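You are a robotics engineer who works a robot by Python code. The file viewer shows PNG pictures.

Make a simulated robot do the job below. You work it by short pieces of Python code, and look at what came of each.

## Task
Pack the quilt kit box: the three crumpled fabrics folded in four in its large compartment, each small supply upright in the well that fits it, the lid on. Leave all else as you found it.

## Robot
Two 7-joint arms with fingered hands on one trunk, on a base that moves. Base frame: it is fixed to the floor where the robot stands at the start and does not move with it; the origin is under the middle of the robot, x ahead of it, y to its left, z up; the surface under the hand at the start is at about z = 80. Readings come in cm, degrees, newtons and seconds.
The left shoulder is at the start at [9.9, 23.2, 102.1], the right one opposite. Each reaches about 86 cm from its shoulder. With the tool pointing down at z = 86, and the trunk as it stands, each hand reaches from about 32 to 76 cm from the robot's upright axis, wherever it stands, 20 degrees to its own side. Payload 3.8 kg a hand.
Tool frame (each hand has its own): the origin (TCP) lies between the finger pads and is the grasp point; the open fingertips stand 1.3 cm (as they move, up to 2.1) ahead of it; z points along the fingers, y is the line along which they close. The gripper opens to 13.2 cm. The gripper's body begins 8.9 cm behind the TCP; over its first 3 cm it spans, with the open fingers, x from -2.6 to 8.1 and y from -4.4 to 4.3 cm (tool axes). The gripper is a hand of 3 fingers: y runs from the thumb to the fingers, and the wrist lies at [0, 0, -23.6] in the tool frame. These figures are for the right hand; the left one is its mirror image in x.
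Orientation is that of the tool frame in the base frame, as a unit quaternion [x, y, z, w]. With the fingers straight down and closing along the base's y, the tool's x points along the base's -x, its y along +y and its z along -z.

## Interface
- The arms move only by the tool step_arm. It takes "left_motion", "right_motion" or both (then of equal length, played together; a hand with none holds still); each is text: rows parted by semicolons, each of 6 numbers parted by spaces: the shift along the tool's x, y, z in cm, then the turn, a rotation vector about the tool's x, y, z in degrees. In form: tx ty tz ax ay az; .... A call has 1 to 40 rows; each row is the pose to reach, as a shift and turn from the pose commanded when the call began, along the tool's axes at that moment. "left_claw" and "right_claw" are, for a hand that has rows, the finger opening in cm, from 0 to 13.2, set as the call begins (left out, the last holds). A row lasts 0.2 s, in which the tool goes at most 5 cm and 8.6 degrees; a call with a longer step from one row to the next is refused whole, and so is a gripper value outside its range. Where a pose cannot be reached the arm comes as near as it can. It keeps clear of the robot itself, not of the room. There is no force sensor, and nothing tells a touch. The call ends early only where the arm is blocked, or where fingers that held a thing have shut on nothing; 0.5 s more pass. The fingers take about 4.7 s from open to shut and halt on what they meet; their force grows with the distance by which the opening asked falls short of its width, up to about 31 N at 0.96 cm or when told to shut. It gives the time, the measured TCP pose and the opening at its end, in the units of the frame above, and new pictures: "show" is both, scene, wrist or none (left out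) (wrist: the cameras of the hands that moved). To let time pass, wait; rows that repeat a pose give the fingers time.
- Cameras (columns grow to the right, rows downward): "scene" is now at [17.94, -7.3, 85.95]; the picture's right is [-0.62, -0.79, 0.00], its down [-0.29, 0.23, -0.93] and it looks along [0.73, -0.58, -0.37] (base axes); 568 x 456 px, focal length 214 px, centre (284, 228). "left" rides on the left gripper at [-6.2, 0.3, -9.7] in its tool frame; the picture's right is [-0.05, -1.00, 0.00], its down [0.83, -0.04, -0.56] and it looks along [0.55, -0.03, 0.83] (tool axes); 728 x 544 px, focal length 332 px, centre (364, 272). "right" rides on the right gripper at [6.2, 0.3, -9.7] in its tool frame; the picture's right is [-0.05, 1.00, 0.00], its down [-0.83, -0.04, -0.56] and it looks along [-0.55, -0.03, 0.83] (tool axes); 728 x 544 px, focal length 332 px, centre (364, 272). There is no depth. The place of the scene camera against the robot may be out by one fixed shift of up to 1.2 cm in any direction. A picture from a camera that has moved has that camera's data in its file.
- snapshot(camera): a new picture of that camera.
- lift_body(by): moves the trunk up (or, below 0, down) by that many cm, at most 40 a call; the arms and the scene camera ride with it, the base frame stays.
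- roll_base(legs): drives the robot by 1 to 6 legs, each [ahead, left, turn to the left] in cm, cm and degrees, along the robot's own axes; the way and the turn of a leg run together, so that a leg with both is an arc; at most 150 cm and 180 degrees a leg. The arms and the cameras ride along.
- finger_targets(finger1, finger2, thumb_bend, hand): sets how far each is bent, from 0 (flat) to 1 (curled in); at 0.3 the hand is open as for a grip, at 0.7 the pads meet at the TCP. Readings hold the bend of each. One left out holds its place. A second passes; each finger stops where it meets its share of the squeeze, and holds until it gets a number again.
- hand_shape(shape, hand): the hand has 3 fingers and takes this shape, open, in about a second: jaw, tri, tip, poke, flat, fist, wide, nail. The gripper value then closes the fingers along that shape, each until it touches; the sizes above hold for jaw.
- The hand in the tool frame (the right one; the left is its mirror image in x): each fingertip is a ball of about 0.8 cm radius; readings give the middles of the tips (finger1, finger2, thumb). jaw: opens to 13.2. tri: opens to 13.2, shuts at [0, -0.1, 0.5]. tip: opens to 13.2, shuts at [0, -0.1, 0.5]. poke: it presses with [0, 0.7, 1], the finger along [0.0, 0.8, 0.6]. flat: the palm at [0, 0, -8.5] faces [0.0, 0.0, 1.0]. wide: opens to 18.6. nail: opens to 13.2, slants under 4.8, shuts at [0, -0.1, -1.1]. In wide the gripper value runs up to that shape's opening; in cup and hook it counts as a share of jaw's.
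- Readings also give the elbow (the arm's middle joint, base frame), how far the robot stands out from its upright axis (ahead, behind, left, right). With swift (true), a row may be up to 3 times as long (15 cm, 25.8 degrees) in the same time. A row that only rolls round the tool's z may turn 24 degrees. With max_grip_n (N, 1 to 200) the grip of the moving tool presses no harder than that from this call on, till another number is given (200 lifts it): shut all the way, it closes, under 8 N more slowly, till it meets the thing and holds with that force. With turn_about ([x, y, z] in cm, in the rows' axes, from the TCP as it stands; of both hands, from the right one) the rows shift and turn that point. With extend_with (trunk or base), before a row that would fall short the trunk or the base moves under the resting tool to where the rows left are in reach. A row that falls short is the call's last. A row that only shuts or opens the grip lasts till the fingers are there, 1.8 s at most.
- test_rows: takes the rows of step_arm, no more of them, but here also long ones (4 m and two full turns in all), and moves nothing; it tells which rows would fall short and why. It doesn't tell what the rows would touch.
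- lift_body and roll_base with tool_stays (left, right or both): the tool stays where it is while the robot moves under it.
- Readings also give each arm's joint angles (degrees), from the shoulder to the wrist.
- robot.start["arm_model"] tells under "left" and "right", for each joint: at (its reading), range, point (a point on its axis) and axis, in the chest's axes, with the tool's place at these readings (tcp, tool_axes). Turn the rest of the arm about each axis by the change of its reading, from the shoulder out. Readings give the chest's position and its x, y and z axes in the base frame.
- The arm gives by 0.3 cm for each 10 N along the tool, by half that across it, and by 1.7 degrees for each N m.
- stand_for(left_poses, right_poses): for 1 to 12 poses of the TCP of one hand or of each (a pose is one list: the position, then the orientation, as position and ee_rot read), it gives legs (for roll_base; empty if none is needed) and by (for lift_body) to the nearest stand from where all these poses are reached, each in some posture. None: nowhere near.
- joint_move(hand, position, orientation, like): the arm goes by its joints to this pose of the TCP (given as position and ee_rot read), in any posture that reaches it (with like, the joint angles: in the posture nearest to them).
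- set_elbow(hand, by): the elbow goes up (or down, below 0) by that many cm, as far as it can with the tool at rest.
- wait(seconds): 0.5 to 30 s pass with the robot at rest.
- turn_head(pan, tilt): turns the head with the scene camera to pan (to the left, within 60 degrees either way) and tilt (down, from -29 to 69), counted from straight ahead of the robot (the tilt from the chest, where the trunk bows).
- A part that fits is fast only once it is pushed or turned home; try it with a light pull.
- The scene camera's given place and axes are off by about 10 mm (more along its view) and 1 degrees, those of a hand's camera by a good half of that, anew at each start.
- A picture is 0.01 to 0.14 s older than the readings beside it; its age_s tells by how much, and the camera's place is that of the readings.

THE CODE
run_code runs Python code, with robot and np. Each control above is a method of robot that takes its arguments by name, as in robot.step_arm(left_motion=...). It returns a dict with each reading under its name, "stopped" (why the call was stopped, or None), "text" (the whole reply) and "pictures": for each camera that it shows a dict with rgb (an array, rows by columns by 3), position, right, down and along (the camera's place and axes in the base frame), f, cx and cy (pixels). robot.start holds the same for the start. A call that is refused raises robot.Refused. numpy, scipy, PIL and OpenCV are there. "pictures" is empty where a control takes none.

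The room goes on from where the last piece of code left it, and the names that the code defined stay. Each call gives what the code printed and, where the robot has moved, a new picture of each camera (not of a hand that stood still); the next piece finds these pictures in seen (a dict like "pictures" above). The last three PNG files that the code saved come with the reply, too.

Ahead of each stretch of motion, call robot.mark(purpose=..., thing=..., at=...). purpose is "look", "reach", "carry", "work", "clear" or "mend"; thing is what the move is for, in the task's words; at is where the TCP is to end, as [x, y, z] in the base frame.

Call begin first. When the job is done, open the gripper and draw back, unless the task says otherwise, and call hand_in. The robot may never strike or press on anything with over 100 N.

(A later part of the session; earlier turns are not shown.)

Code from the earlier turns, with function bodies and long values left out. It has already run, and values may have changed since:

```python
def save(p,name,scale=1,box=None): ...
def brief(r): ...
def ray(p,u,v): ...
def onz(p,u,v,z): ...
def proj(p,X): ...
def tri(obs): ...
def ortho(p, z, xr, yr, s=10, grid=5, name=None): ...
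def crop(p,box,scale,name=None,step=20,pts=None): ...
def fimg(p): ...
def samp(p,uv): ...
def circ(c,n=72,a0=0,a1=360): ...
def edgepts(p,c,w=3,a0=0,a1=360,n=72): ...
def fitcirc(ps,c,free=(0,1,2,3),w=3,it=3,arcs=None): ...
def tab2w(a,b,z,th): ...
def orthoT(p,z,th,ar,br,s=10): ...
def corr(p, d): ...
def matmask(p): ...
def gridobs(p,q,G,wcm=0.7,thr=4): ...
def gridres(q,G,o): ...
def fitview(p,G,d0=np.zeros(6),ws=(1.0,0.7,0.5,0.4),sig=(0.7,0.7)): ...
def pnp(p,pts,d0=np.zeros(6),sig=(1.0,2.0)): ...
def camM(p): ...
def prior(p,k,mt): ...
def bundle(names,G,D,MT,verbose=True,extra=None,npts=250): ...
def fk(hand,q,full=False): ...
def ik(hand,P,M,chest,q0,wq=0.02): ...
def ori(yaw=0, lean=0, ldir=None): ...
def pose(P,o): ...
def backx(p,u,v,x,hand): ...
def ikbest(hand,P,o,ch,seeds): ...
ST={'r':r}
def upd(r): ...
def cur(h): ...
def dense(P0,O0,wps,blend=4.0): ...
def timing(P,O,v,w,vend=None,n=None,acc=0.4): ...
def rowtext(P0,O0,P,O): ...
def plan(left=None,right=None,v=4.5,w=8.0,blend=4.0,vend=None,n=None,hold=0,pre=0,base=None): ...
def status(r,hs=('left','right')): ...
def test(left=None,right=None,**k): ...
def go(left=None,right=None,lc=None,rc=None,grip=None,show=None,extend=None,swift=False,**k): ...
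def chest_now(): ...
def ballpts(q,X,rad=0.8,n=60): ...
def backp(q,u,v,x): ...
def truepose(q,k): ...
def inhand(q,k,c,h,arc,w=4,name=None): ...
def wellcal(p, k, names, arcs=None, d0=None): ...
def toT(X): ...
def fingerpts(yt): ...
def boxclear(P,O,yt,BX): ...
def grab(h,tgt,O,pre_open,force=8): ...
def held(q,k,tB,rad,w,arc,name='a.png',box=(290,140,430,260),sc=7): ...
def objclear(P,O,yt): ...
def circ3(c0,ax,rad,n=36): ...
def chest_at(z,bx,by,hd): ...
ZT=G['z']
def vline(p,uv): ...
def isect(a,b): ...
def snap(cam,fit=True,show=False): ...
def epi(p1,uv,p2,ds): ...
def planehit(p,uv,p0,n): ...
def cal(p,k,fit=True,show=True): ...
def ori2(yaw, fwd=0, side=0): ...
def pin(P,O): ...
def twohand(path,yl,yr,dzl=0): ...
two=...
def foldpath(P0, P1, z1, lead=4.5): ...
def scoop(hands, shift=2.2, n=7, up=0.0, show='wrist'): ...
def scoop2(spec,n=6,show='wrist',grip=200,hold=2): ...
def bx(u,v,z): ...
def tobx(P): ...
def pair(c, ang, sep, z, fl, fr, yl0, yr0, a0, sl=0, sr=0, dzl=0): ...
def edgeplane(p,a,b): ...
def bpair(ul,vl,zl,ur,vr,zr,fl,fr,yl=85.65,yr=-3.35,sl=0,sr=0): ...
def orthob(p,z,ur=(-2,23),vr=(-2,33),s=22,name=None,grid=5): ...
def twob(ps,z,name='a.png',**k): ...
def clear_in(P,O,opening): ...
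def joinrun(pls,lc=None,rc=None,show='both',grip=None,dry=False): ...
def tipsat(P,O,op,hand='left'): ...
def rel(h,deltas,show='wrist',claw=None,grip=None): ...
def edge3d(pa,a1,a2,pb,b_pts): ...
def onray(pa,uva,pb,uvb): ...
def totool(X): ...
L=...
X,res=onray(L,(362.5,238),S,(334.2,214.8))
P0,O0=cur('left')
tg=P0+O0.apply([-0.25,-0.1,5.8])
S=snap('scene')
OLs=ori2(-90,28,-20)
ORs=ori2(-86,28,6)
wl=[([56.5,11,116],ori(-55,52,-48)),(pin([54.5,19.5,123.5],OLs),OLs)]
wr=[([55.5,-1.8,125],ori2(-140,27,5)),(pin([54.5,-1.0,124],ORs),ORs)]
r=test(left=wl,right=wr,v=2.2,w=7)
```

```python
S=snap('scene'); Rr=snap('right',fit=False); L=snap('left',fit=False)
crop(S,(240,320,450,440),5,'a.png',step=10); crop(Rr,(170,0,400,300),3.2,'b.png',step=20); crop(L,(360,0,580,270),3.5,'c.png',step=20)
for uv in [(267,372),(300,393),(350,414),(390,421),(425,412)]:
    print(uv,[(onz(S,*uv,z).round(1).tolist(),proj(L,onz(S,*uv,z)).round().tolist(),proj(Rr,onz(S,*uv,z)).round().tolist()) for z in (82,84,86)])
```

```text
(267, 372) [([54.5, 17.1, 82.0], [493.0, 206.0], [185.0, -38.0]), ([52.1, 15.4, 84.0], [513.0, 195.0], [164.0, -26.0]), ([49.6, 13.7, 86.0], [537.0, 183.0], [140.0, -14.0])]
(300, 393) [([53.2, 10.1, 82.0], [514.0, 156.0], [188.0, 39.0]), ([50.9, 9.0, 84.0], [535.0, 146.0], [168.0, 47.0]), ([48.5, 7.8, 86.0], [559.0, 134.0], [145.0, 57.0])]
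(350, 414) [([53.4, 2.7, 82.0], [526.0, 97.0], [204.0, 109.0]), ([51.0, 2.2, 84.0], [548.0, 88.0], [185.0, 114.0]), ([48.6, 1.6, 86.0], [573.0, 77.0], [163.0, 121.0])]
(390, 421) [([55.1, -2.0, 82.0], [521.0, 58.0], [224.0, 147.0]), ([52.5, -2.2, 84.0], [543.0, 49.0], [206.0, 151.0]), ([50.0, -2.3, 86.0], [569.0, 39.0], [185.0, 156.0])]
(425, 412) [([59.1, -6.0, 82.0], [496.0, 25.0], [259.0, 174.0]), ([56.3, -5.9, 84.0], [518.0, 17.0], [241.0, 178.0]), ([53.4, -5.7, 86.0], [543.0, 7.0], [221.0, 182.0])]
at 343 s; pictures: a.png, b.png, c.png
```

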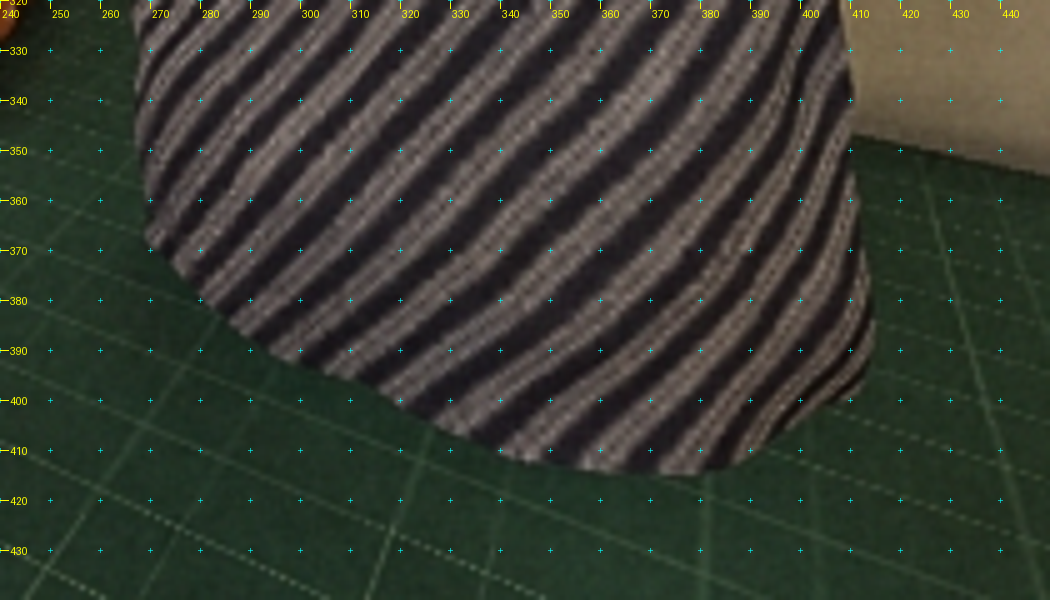

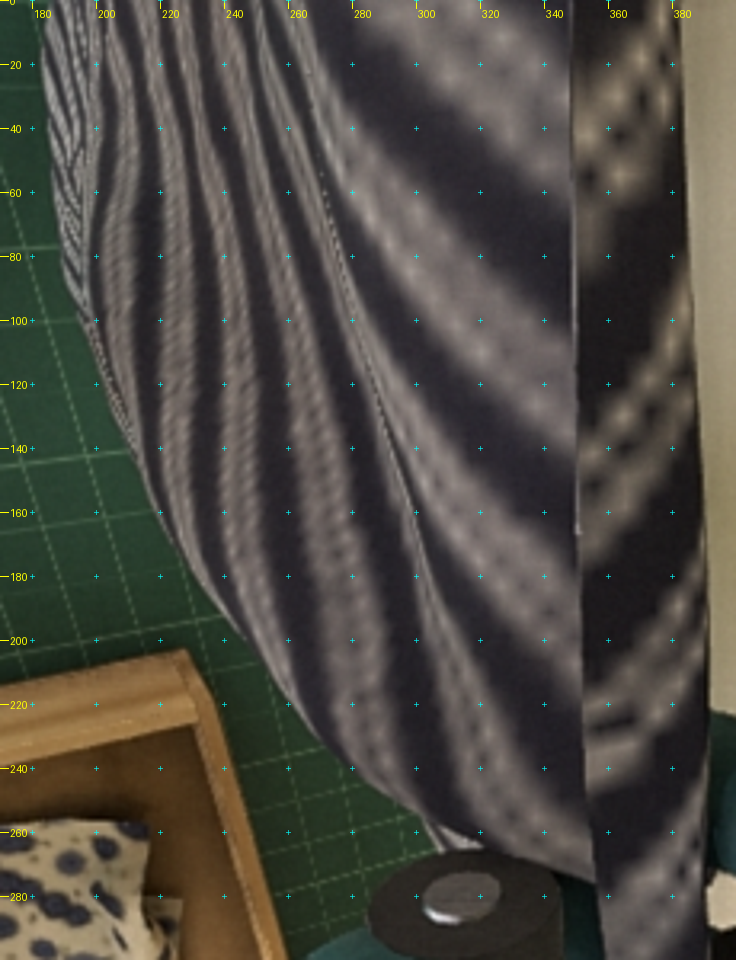

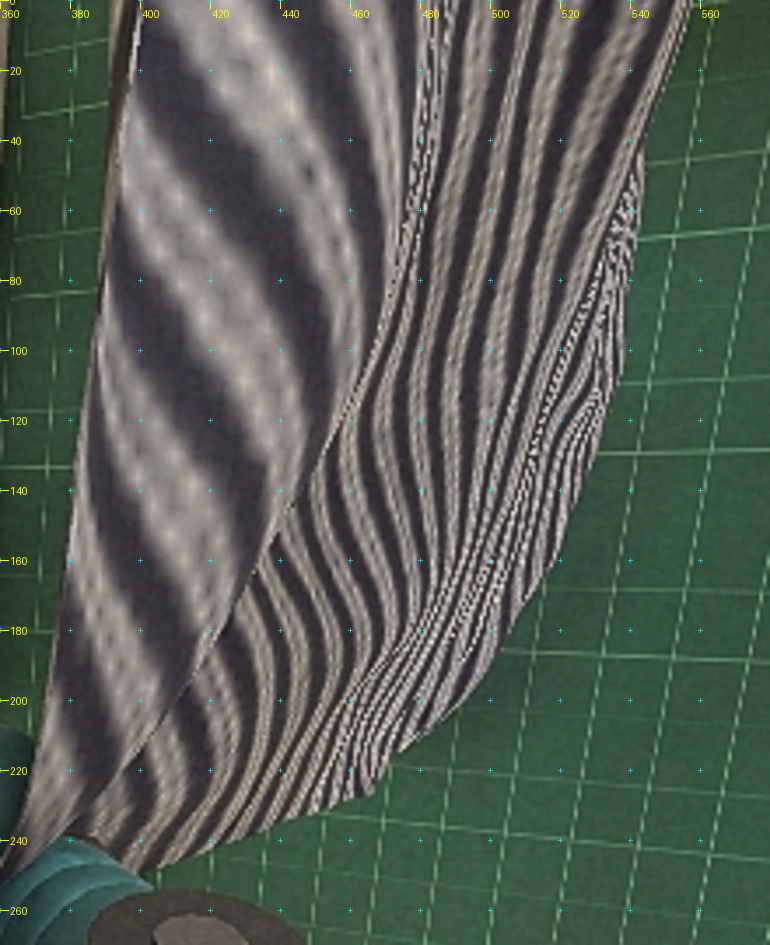

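```python
S=snap('scene'); L=snap('left',fit=False); Rr=snap('right',fit=False)
crop(S,(240,320,450,440),5,'a.png',step=10); crop(L,(430,20,570,250),4,'c.png',step=10)
print(tri([(S,269,368),(L,465,226)]))
for uv in [(269,368),(296,392),(345,412),(380,414),(412,397)]:
    print(uv,[(onz(S,*uv,z).round(1).tolist(),proj(L,onz(S,*uv,z)).round().tolist()) for z in (81,82,83,84)])
```

```text
(array([58.62, 20.19, 79.32]), [array([-3.4,  0.3]), array([-1.8, -3.8])])
(269, 368) [([56.9, 18.2, 81.0], [475.0, 211.0]), ([55.6, 17.4, 82.0], [485.0, 207.0]), ([54.3, 16.5, 83.0], [495.0, 202.0]), ([53.0, 15.6, 84.0], [505.0, 196.0])]
(296, 392) [([54.3, 11.3, 81.0], [504.0, 165.0]), ([53.1, 10.7, 82.0], [514.0, 160.0]), ([51.9, 10.1, 83.0], [524.0, 155.0]), ([50.7, 9.5, 84.0], [535.0, 150.0])]
(345, 412) [([54.6, 3.7, 81.0], [515.0, 107.0]), ([53.4, 3.4, 82.0], [525.0, 103.0]), ([52.2, 3.1, 83.0], [535.0, 98.0]), ([51.0, 2.8, 84.0], [547.0, 93.0])]
(380, 414) [([56.8, -0.6, 81.0], [505.0, 72.0]), ([55.5, -0.8, 82.0], [515.0, 68.0]), ([54.3, -0.9, 83.0], [526.0, 64.0]), ([53.0, -1.0, 84.0], [537.0, 59.0])]
(412, 397) [([62.8, -4.6, 81.0], [467.0, 43.0]), ([61.2, -4.5, 82.0], [477.0, 39.0]), ([59.7, -4.5, 83.0], [487.0, 35.0]), ([58.2, -4.5, 84.0], [499.0, 31.0])]
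at 343 s; pictures: a.png, c.png
```

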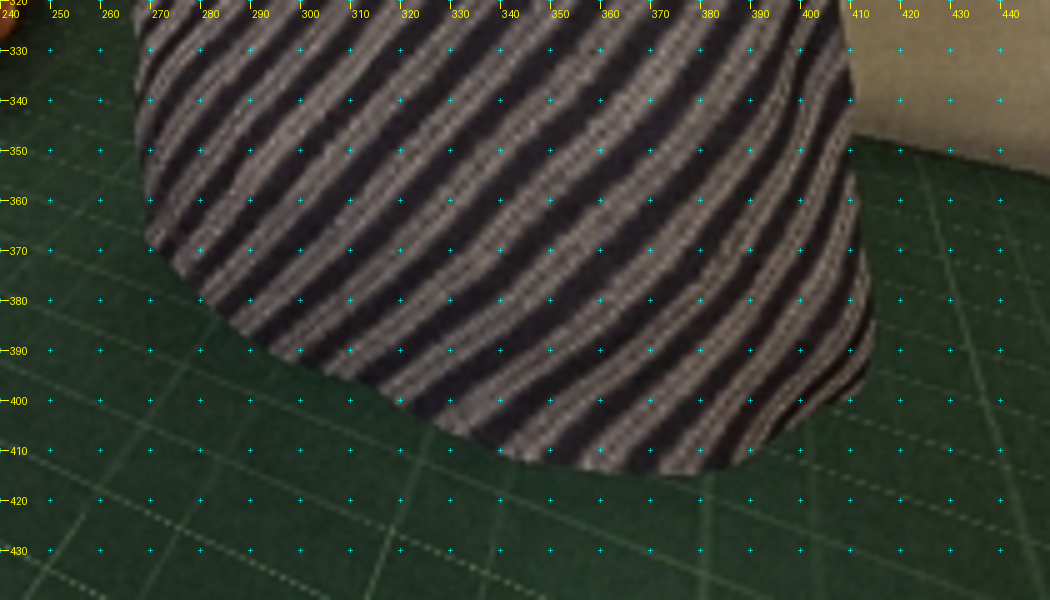

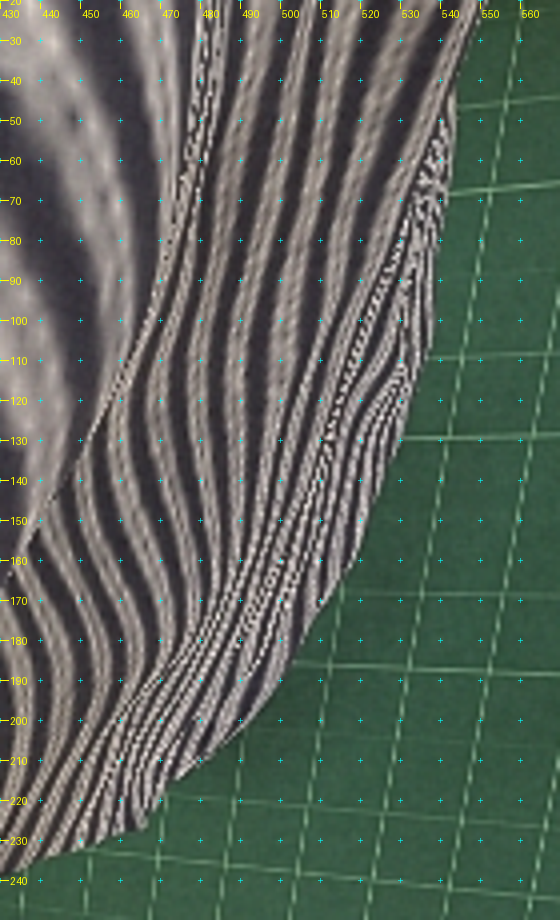

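```python
robot.mark(purpose='look',thing='striped fabric',at=[float(x) for x in cur('left')[0]])
r=upd(robot.turn_head(pan=26,tilt=25))
def two2(x,zl,zr,f,yl=20.9,yr=0.6,sl=-18,sr=6,xr=None):
    a=ori2(-90,f,sl); b=ori2(-86,f,sr)
    return (pin([x,yl,zl],a),a),(pin([x if xr is None else xr,yr,zr],b),b)
x0=56.5; zl0,zr0=121.7,121.4
wp=[two2(x0+dx,zl0+dz,zr0+dz,f) for (dx,dz),f in zip([(0,0.7),(-2.8,-0.3),(-5.8,-1.4),(-10.8,-4.6),(-15.5,-9.4),(-19.3,-15.2),(-22.0,-20.4)],(28,28,26,21,13,6,0))]
WL,WR=zip(*wp)
r=test(left=list(WL),right=list(WR),v=1.6,blend=2)
```

```text
23 rows: every row is in reach
left fingertips at the last pose, as now bent (base frame): [[34.8, 19.8, 101.7], [34.8, 22.1, 101.0], [34.1, 21.1, 101.5]]
right fingertips at the last pose, as now bent (base frame): [[34.8, 1.9, 101.1], [34.3, -0.5, 101.2], [34.1, 0.7, 101.2]]
at 345 s; pictures: scene
```

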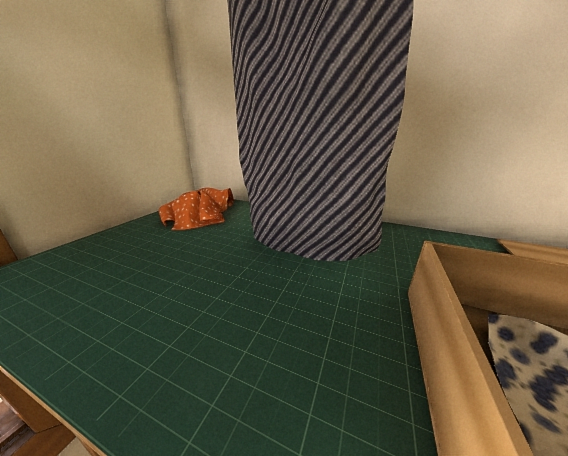

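```python
robot.mark(purpose='work',thing='striped fabric',at=[float(x) for x in WL[-1][0]])
go(left=list(WL[:4]),right=list(WR[:4]),v=1.6,blend=2,show='both')
```

```text
t 347.2 stopped: None base [2.35, -10.42, 0.3] chest [4.08, -10.59, 114.4]
  left [45.61, 21.08, 117.48] [0.686, 0.687, 0.02, 0.239] open 0.0 q [121.9, 106.5, -72.8, 112.3, -60.2, 82.6, -142.1] elb [13.9, 42.89, 126.79]
  right [45.48, 0.6, 117.25] [0.671, 0.717, 0.163, 0.097] open 0.0 q [139.5, 31.7, -74.2, 88.9, 102.7, -89.4, 86.4] elb [35.08, -31.41, 134.8]
    left rows 11 err [ 0.07  0.04 -0.02] deg 0.22
    right rows 11 err [-0.06  0.05  0.03] deg 0.23
at 347 s; pictures: scene, right, left
```

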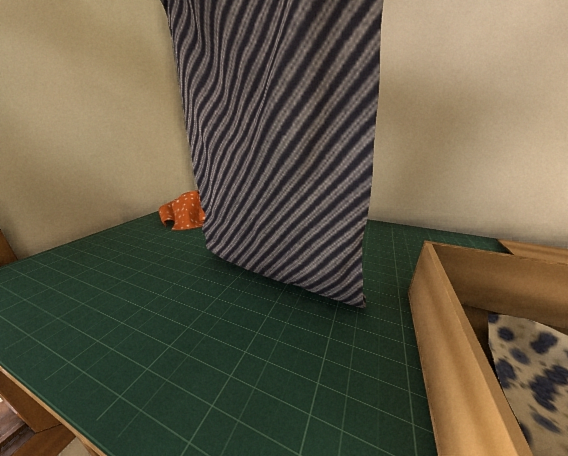

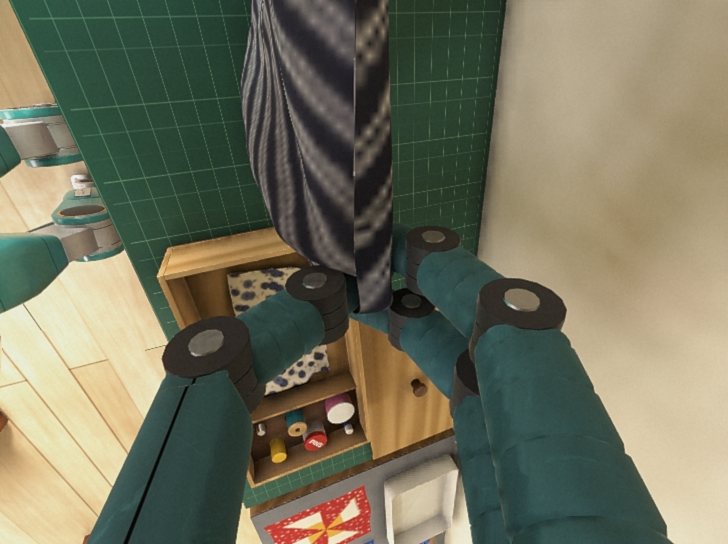

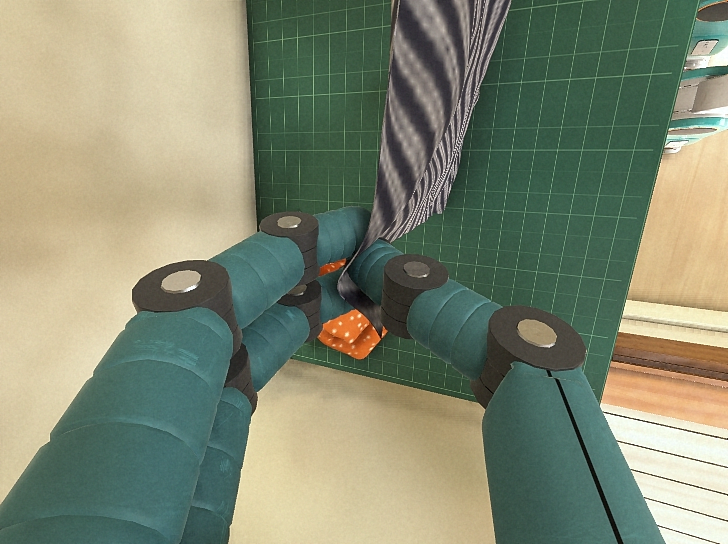

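```python
go(left=list(WL[4:]),right=list(WR[4:]),v=1.6,blend=2,show='both')
L=snap('left',fit=False); Rr=snap('right',fit=False); two(L,Rr,(25,62),(-10,30),s=17,name='a.png')
```

```text
t 351.3 stopped: None base [2.35, -10.42, 0.3] chest [4.08, -10.61, 114.39]
  left [34.41, 21.0, 101.77] [0.699, 0.697, -0.11, 0.111] open 0.0 q [107.0, 116.4, -82.1, 130.7, -56.8, 75.8, -145.6] elb [8.89, 43.92, 125.19]
  right [34.5, 0.47, 101.46] [0.68, 0.731, 0.037, -0.037] open 0.0 q [125.0, 28.5, -76.6, 106.0, 107.2, -78.8, 100.1] elb [39.1, -31.38, 126.81]
    left rows 14 err [-0.09 -0.04  0.04] deg 0.18
    right rows 14 err [ 0.   -0.08  0.01] deg 0.25
at 352 s; pictures: scene, right, left, a.png
```

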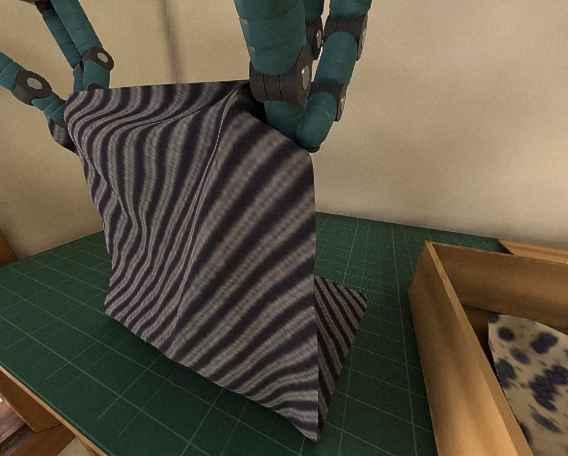

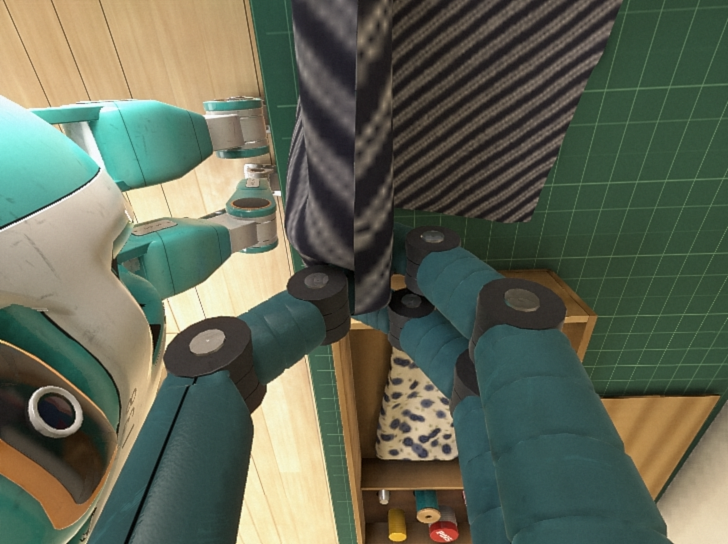

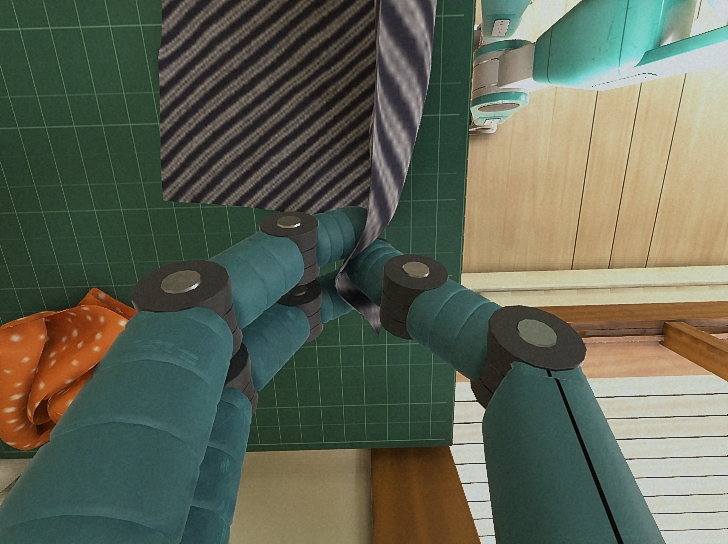

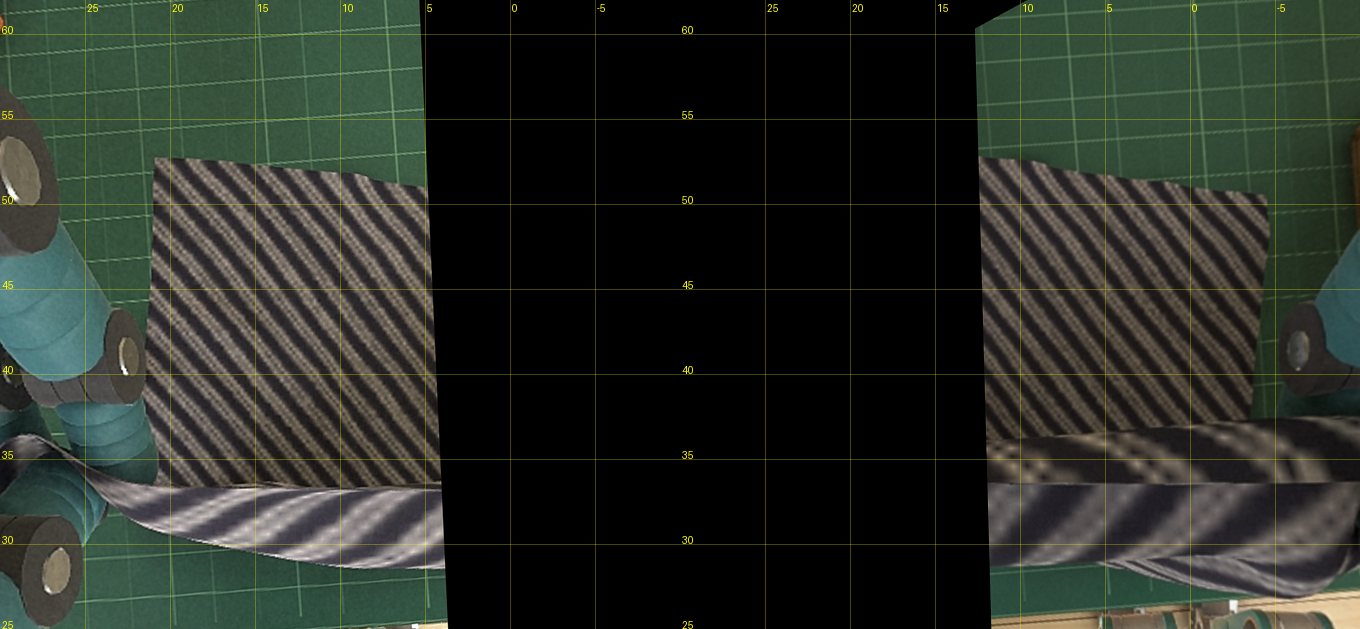

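```python
L=snap('left',show=True); Rr=snap('right',show=True); S=snap('scene')
print(onz(L,164,199,ZT+0.1),onz(Rr,530,222,ZT+0.1),onz(S,367,297,ZT+0.1), onz(S,318,440,ZT+0.8), onz(S,106,313,ZT+0.8))
PL0=cur('left')[0]+cur('left')[1].apply([0,0,.45]); PR0=cur('right')[0]+cur('right')[1].apply([0,0,.45])
fl=foldpath(PL0,(49.4,19.3),82.5); fr=foldpath(PR0,(47.5,-0.9),82.4)
WL=[];WR=[]
for i,(a,b) in enumerate(zip(fl,fr)):
    u=(i+1)/5; oa=ori2(-90-5*u,-20*u,-18+4*u); ob=ori2(-86-8*u,-14*u,6)
    WL.append((pin(a,oa),oa)); WR.append((pin(b,ob),ob)); print(a,b,np.linalg.norm(a-b))
r=test(left=WL,right=WR,v=2.0,blend=2)
print(tobx(WR[-1][0]))
```

```text
cal L dev [-0.32 -0.1   0.02 -0.42 -0.25 -0.11] n 832 res 0.23 
cal R dev [-0.51 -0.47  0.02  0.01 -0.05 -0.03] n 639 res 0.2 
[53.42 20.71 80.54] [50.48 -4.87 80.54] [50.12 -4.87 80.54] [32.54 -3.63 81.24] [32.1  22.32 81.24]
[ 38.01  20.49 100.02] [37.62  0.18 99.71] 20.315583679769652
[42.06 20.06 95.31] [41.13 -0.21 95.06] 20.293310371864106
[45.8  19.67 89.85] [44.38 -0.56 89.66] 20.28541247017225
[48.43 19.4  85.14] [46.65 -0.81 85.01] 20.287221805952964
[49.4 19.3 82.5] [47.5 -0.9 82.4] 20.2894061026931
15 rows: every row is in reach
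left fingertips at the last pose, as now bent (base frame): [[49.6, 18.2, 82.7], [49.7, 20.5, 82.1], [49.1, 19.5, 82.8]]
right fingertips at the last pose, as now bent (base frame): [[48.0, 0.3, 82.3], [47.2, -2.0, 82.6], [47.3, -0.8, 82.7]]
[ 16.05 -10.12  82.83]
at 352 s; pictures: scene
```

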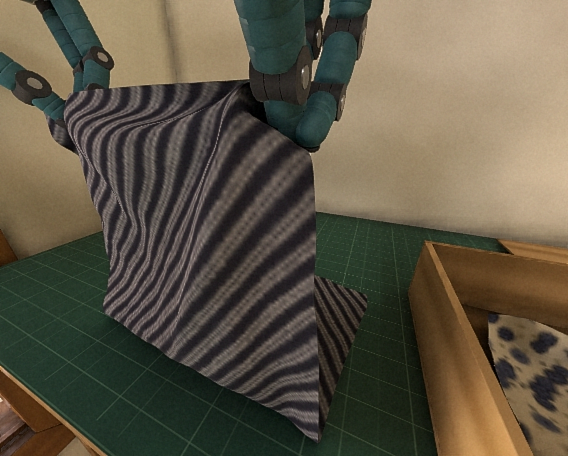

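```python
fl=foldpath(PL0,(49.9,19.05),82.5); fr=foldpath(PR0,(47.6,-1.15),82.4)
WL=[];WR=[]
for i,(a,b) in enumerate(zip(fl,fr)):
    u=(i+1)/5; oa=ori2(-90-6*u,-20*u,-18+4*u); ob=ori2(-86-9*u,-14*u,6)
    WL.append((pin(a,oa),oa)); WR.append((pin(b,ob),ob))
robot.mark(purpose='work',thing='striped fabric',at=[float(x) for x in WL[-1][0]])
go(left=WL,right=WR,v=2.0,blend=2,vend=0.9,show='both')
L=snap('left'); Rr=snap('right'); two(L,Rr,(25,62),(-10,30),s=17,name='a.png')
```

```text
t 355.4 stopped: None base [2.35, -10.42, 0.3] chest [4.01, -10.56, 114.47]
  left [49.94, 19.21, 82.87] [0.727, 0.653, -0.211, -0.024] open 0.0 q [94.7, 67.6, -96.3, 77.2, -56.8, 77.9, -166.2] elb [32.42, 34.71, 116.4]
  right [47.68, -1.12, 82.92] [0.731, 0.67, -0.053, -0.12] open 0.0 q [102.4, 18.9, -85.0, 67.1, 105.4, -76.9, 71.5] elb [40.6, -29.9, 112.21]
    left rows 14 err [-0.11  0.05 -0.04] deg 0.28
    right rows 14 err [-0.03  0.08  0.09] deg 0.2
at 355 s; pictures: scene, right, left, a.png
```

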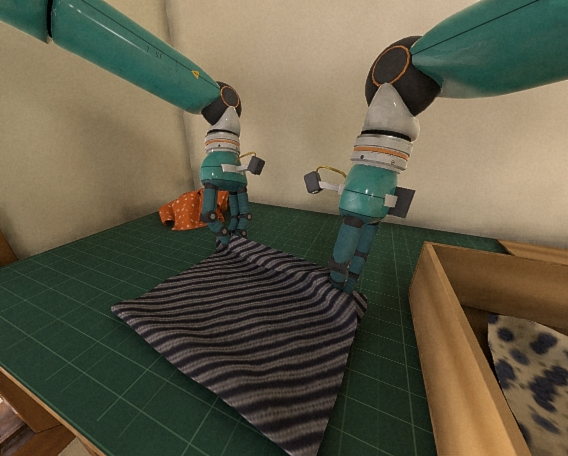

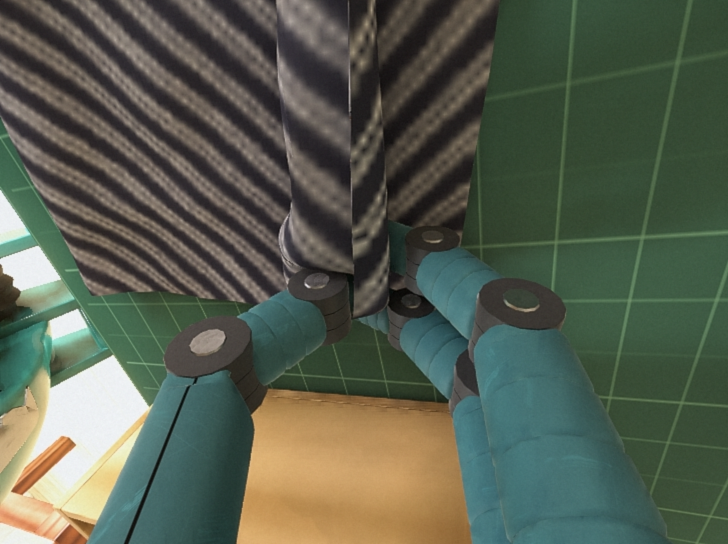

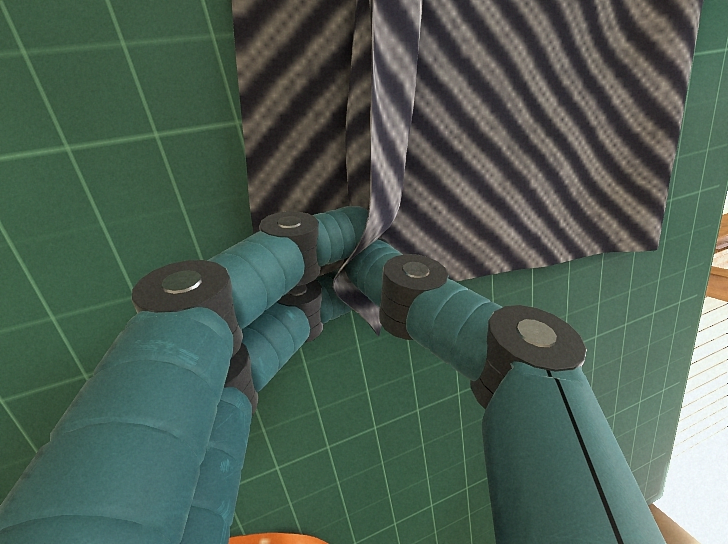

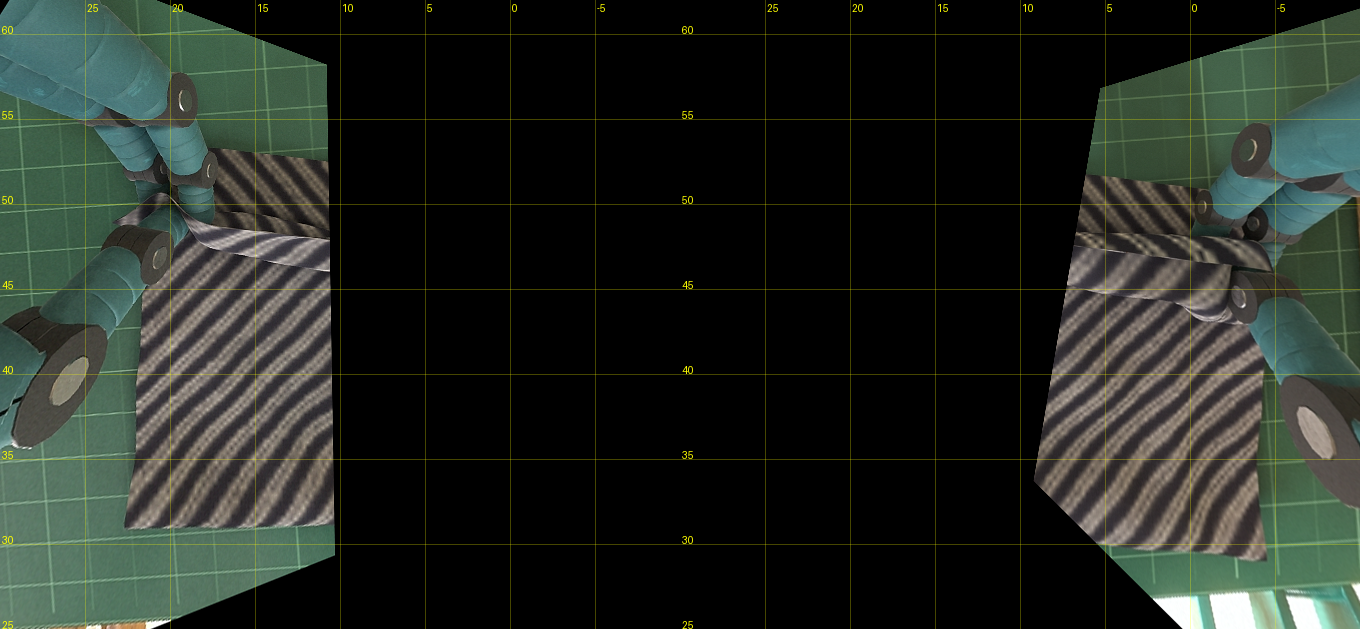

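```python
(Pl,Ol),(Pr,Or_)=cur('left'),cur('right')
robot.mark(purpose='work',thing='striped fabric',at=[50.6,20.8,82.9])
go(left=[(Pl+[0.7,1.6,0],Ol)],right=[(Pr+[0.2,1.65,0],Or_)],v=0.7,show='wrist')
L=snap('left'); Rr=snap('right'); S=snap('scene'); two(L,Rr,(25,62),(-10,30),s=17,name='a.png'); crop(S,(290,240,400,400),6,'b.png',step=10)
```

```text
t 357.1 stopped: None base [2.35, -10.42, 0.3] chest [3.99, -10.57, 114.51]
  left [50.65, 20.75, 82.85] [0.727, 0.653, -0.21, -0.024] open 0.0 q [93.9, 67.3, -95.9, 73.7, -56.7, 79.4, -169.1] elb [32.38, 34.7, 116.18]
  right [47.92, 0.57, 82.86] [0.731, 0.67, -0.053, -0.12] open 0.0 q [103.3, 15.4, -85.7, 62.3, 106.6, -76.9, 70.2] elb [40.19, -27.9, 112.19]
    left rows 5 err [ 0.01 -0.06 -0.02] deg 0.11
    right rows 5 err [ 0.04  0.04 -0.06] deg 0.0
at 357 s; pictures: scene, right, left, a.png, b.png
```

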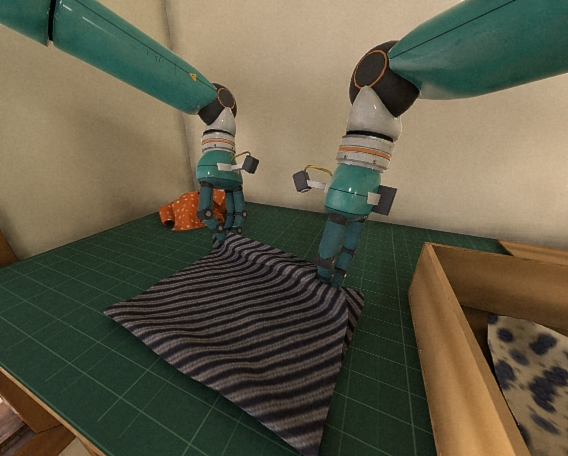

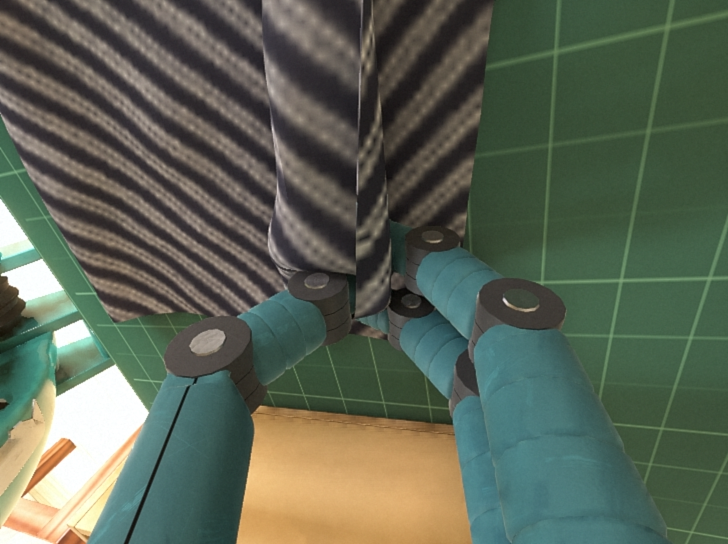

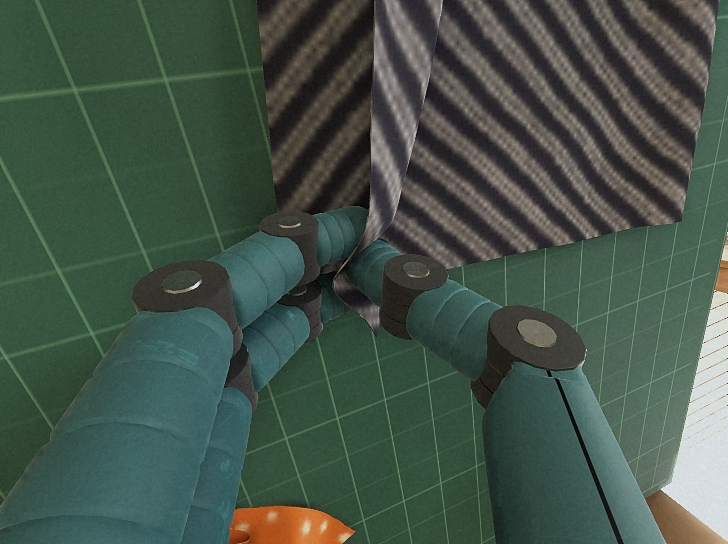

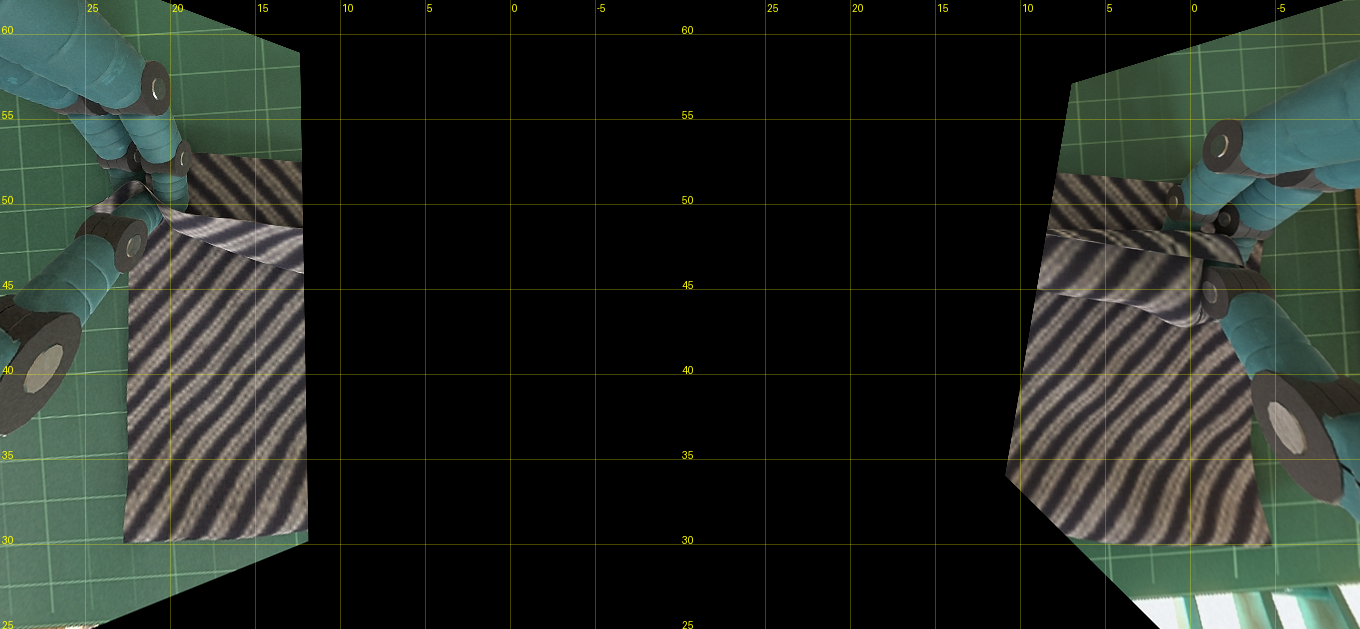

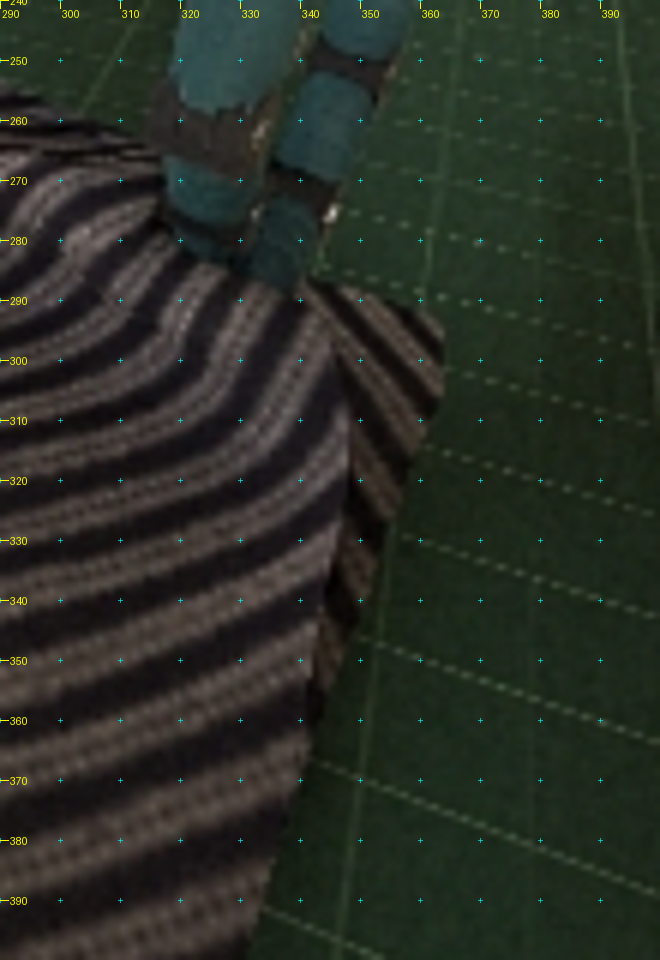

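```python
(Pl,Ol),(Pr,Or_)=cur('left'),cur('right')
WL=[(Pl+[1.2,0,0],Ol),(Pl+[4.0,0,0.0],Ol),(Pl+[5.0,-0.5,2.5],Ol),(np.array([54,17,92]),ori2(-80,-8,-10))]
WR=[(Pr+[1.2,0,0],Or_),(Pr+[3.8,0,0.0],Or_),(Pr+[4.8,0,2.5],Or_),(np.array([49,-1.0,92]),ori2(-94,-5,4))]
robot.mark(purpose='clear',thing='striped fabric',at=[54,17,92])
pl=plan(left=WL[:1],right=WR[:1],v=0.3,n=4)
pl2=plan(left=WL[1:],right=WR[1:],v=1.7,blend=1.5,base={'left':WL[0],'right':WR[0]})
r=joinrun([pl,pl2],dry=True)
if 'every row' in r['text']:
    joinrun([pl,pl2],lc=2.7,rc=2.9)
    L=snap('left'); Rr=snap('right'); two(L,Rr,(25,62),(-10,30),s=17,name='a.png')
```

```text
16 every row is in reach
left fingertips at the last pose, as now bent (base frame): [[54.5, 15.8, 91.7], [54.1, 18.2, 91.4], [53.8, 17.0, 91.8]]
right fingertips at the last pose, as now bent (base frame): [[49.5, 0.2, 91.5], [48.7, -2.2, 91.7], [48.8, -1.0, 91.8]]
t 360.7 stopped: None base [2.35, -10.42, 0.3] chest [4.05, -10.57, 114.42]
  left [54.14, 17.01, 91.95] [0.638, 0.762, -0.113, 0.0] open 2.77 q [100.2, 71.2, -85.2, 84.9, -67.1, 81.3, -137.7] elb [31.59, 35.2, 119.7]
  right [49.02, -1.09, 92.03] [0.73, 0.681, -0.008, -0.055] open 2.89 q [113.1, 23.4, -84.0, 75.3, 105.0, -79.8, 78.2] elb [40.7, -30.5, 119.12]
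    left rows 16 err [ 0.14  0.01 -0.05]
    right rows 16 err [ 0.02 -0.09  0.03]
at 361 s; pictures: scene, right, left, a.png
```

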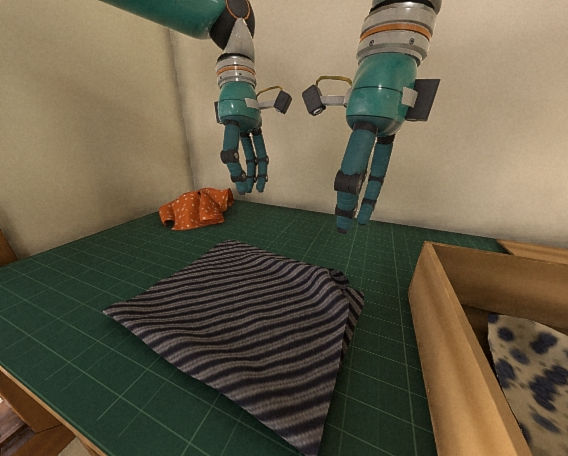

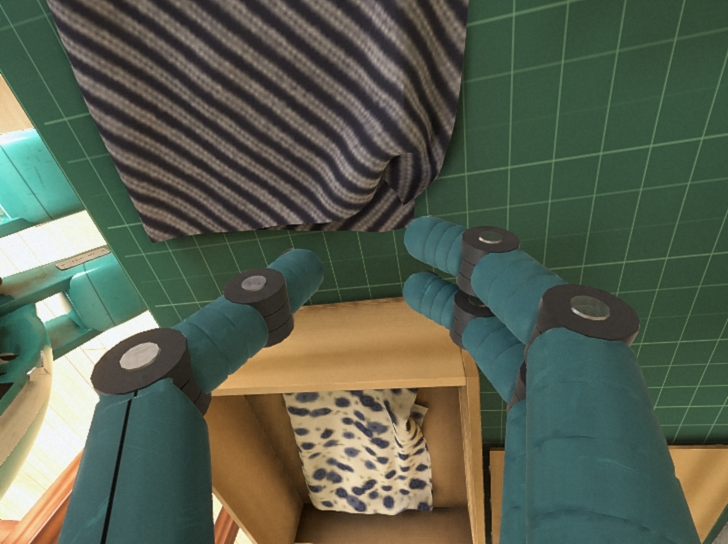

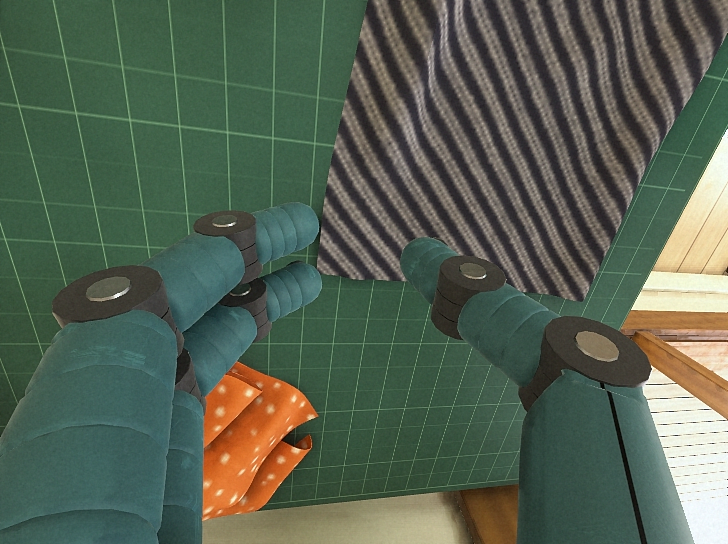

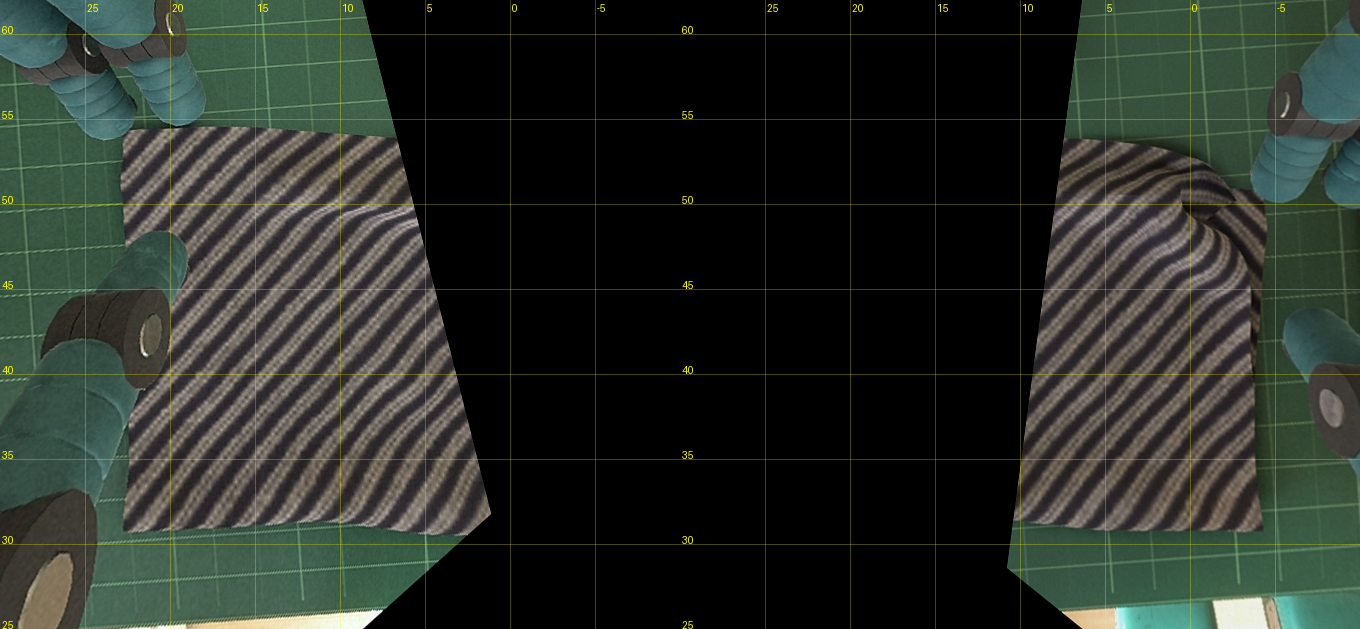

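```python
S=snap('scene'); crop(Rr,(300,90,480,250),6,'a.png',step=10); crop(S,(290,250,380,360),9,'b.png',step=10); ortho(Rr,ZT+0.4,(42,56),(-7,7),s=60,grid=1,name='c.png')
```

```text
at 361 s; pictures: a.png, b.png, c.png
```

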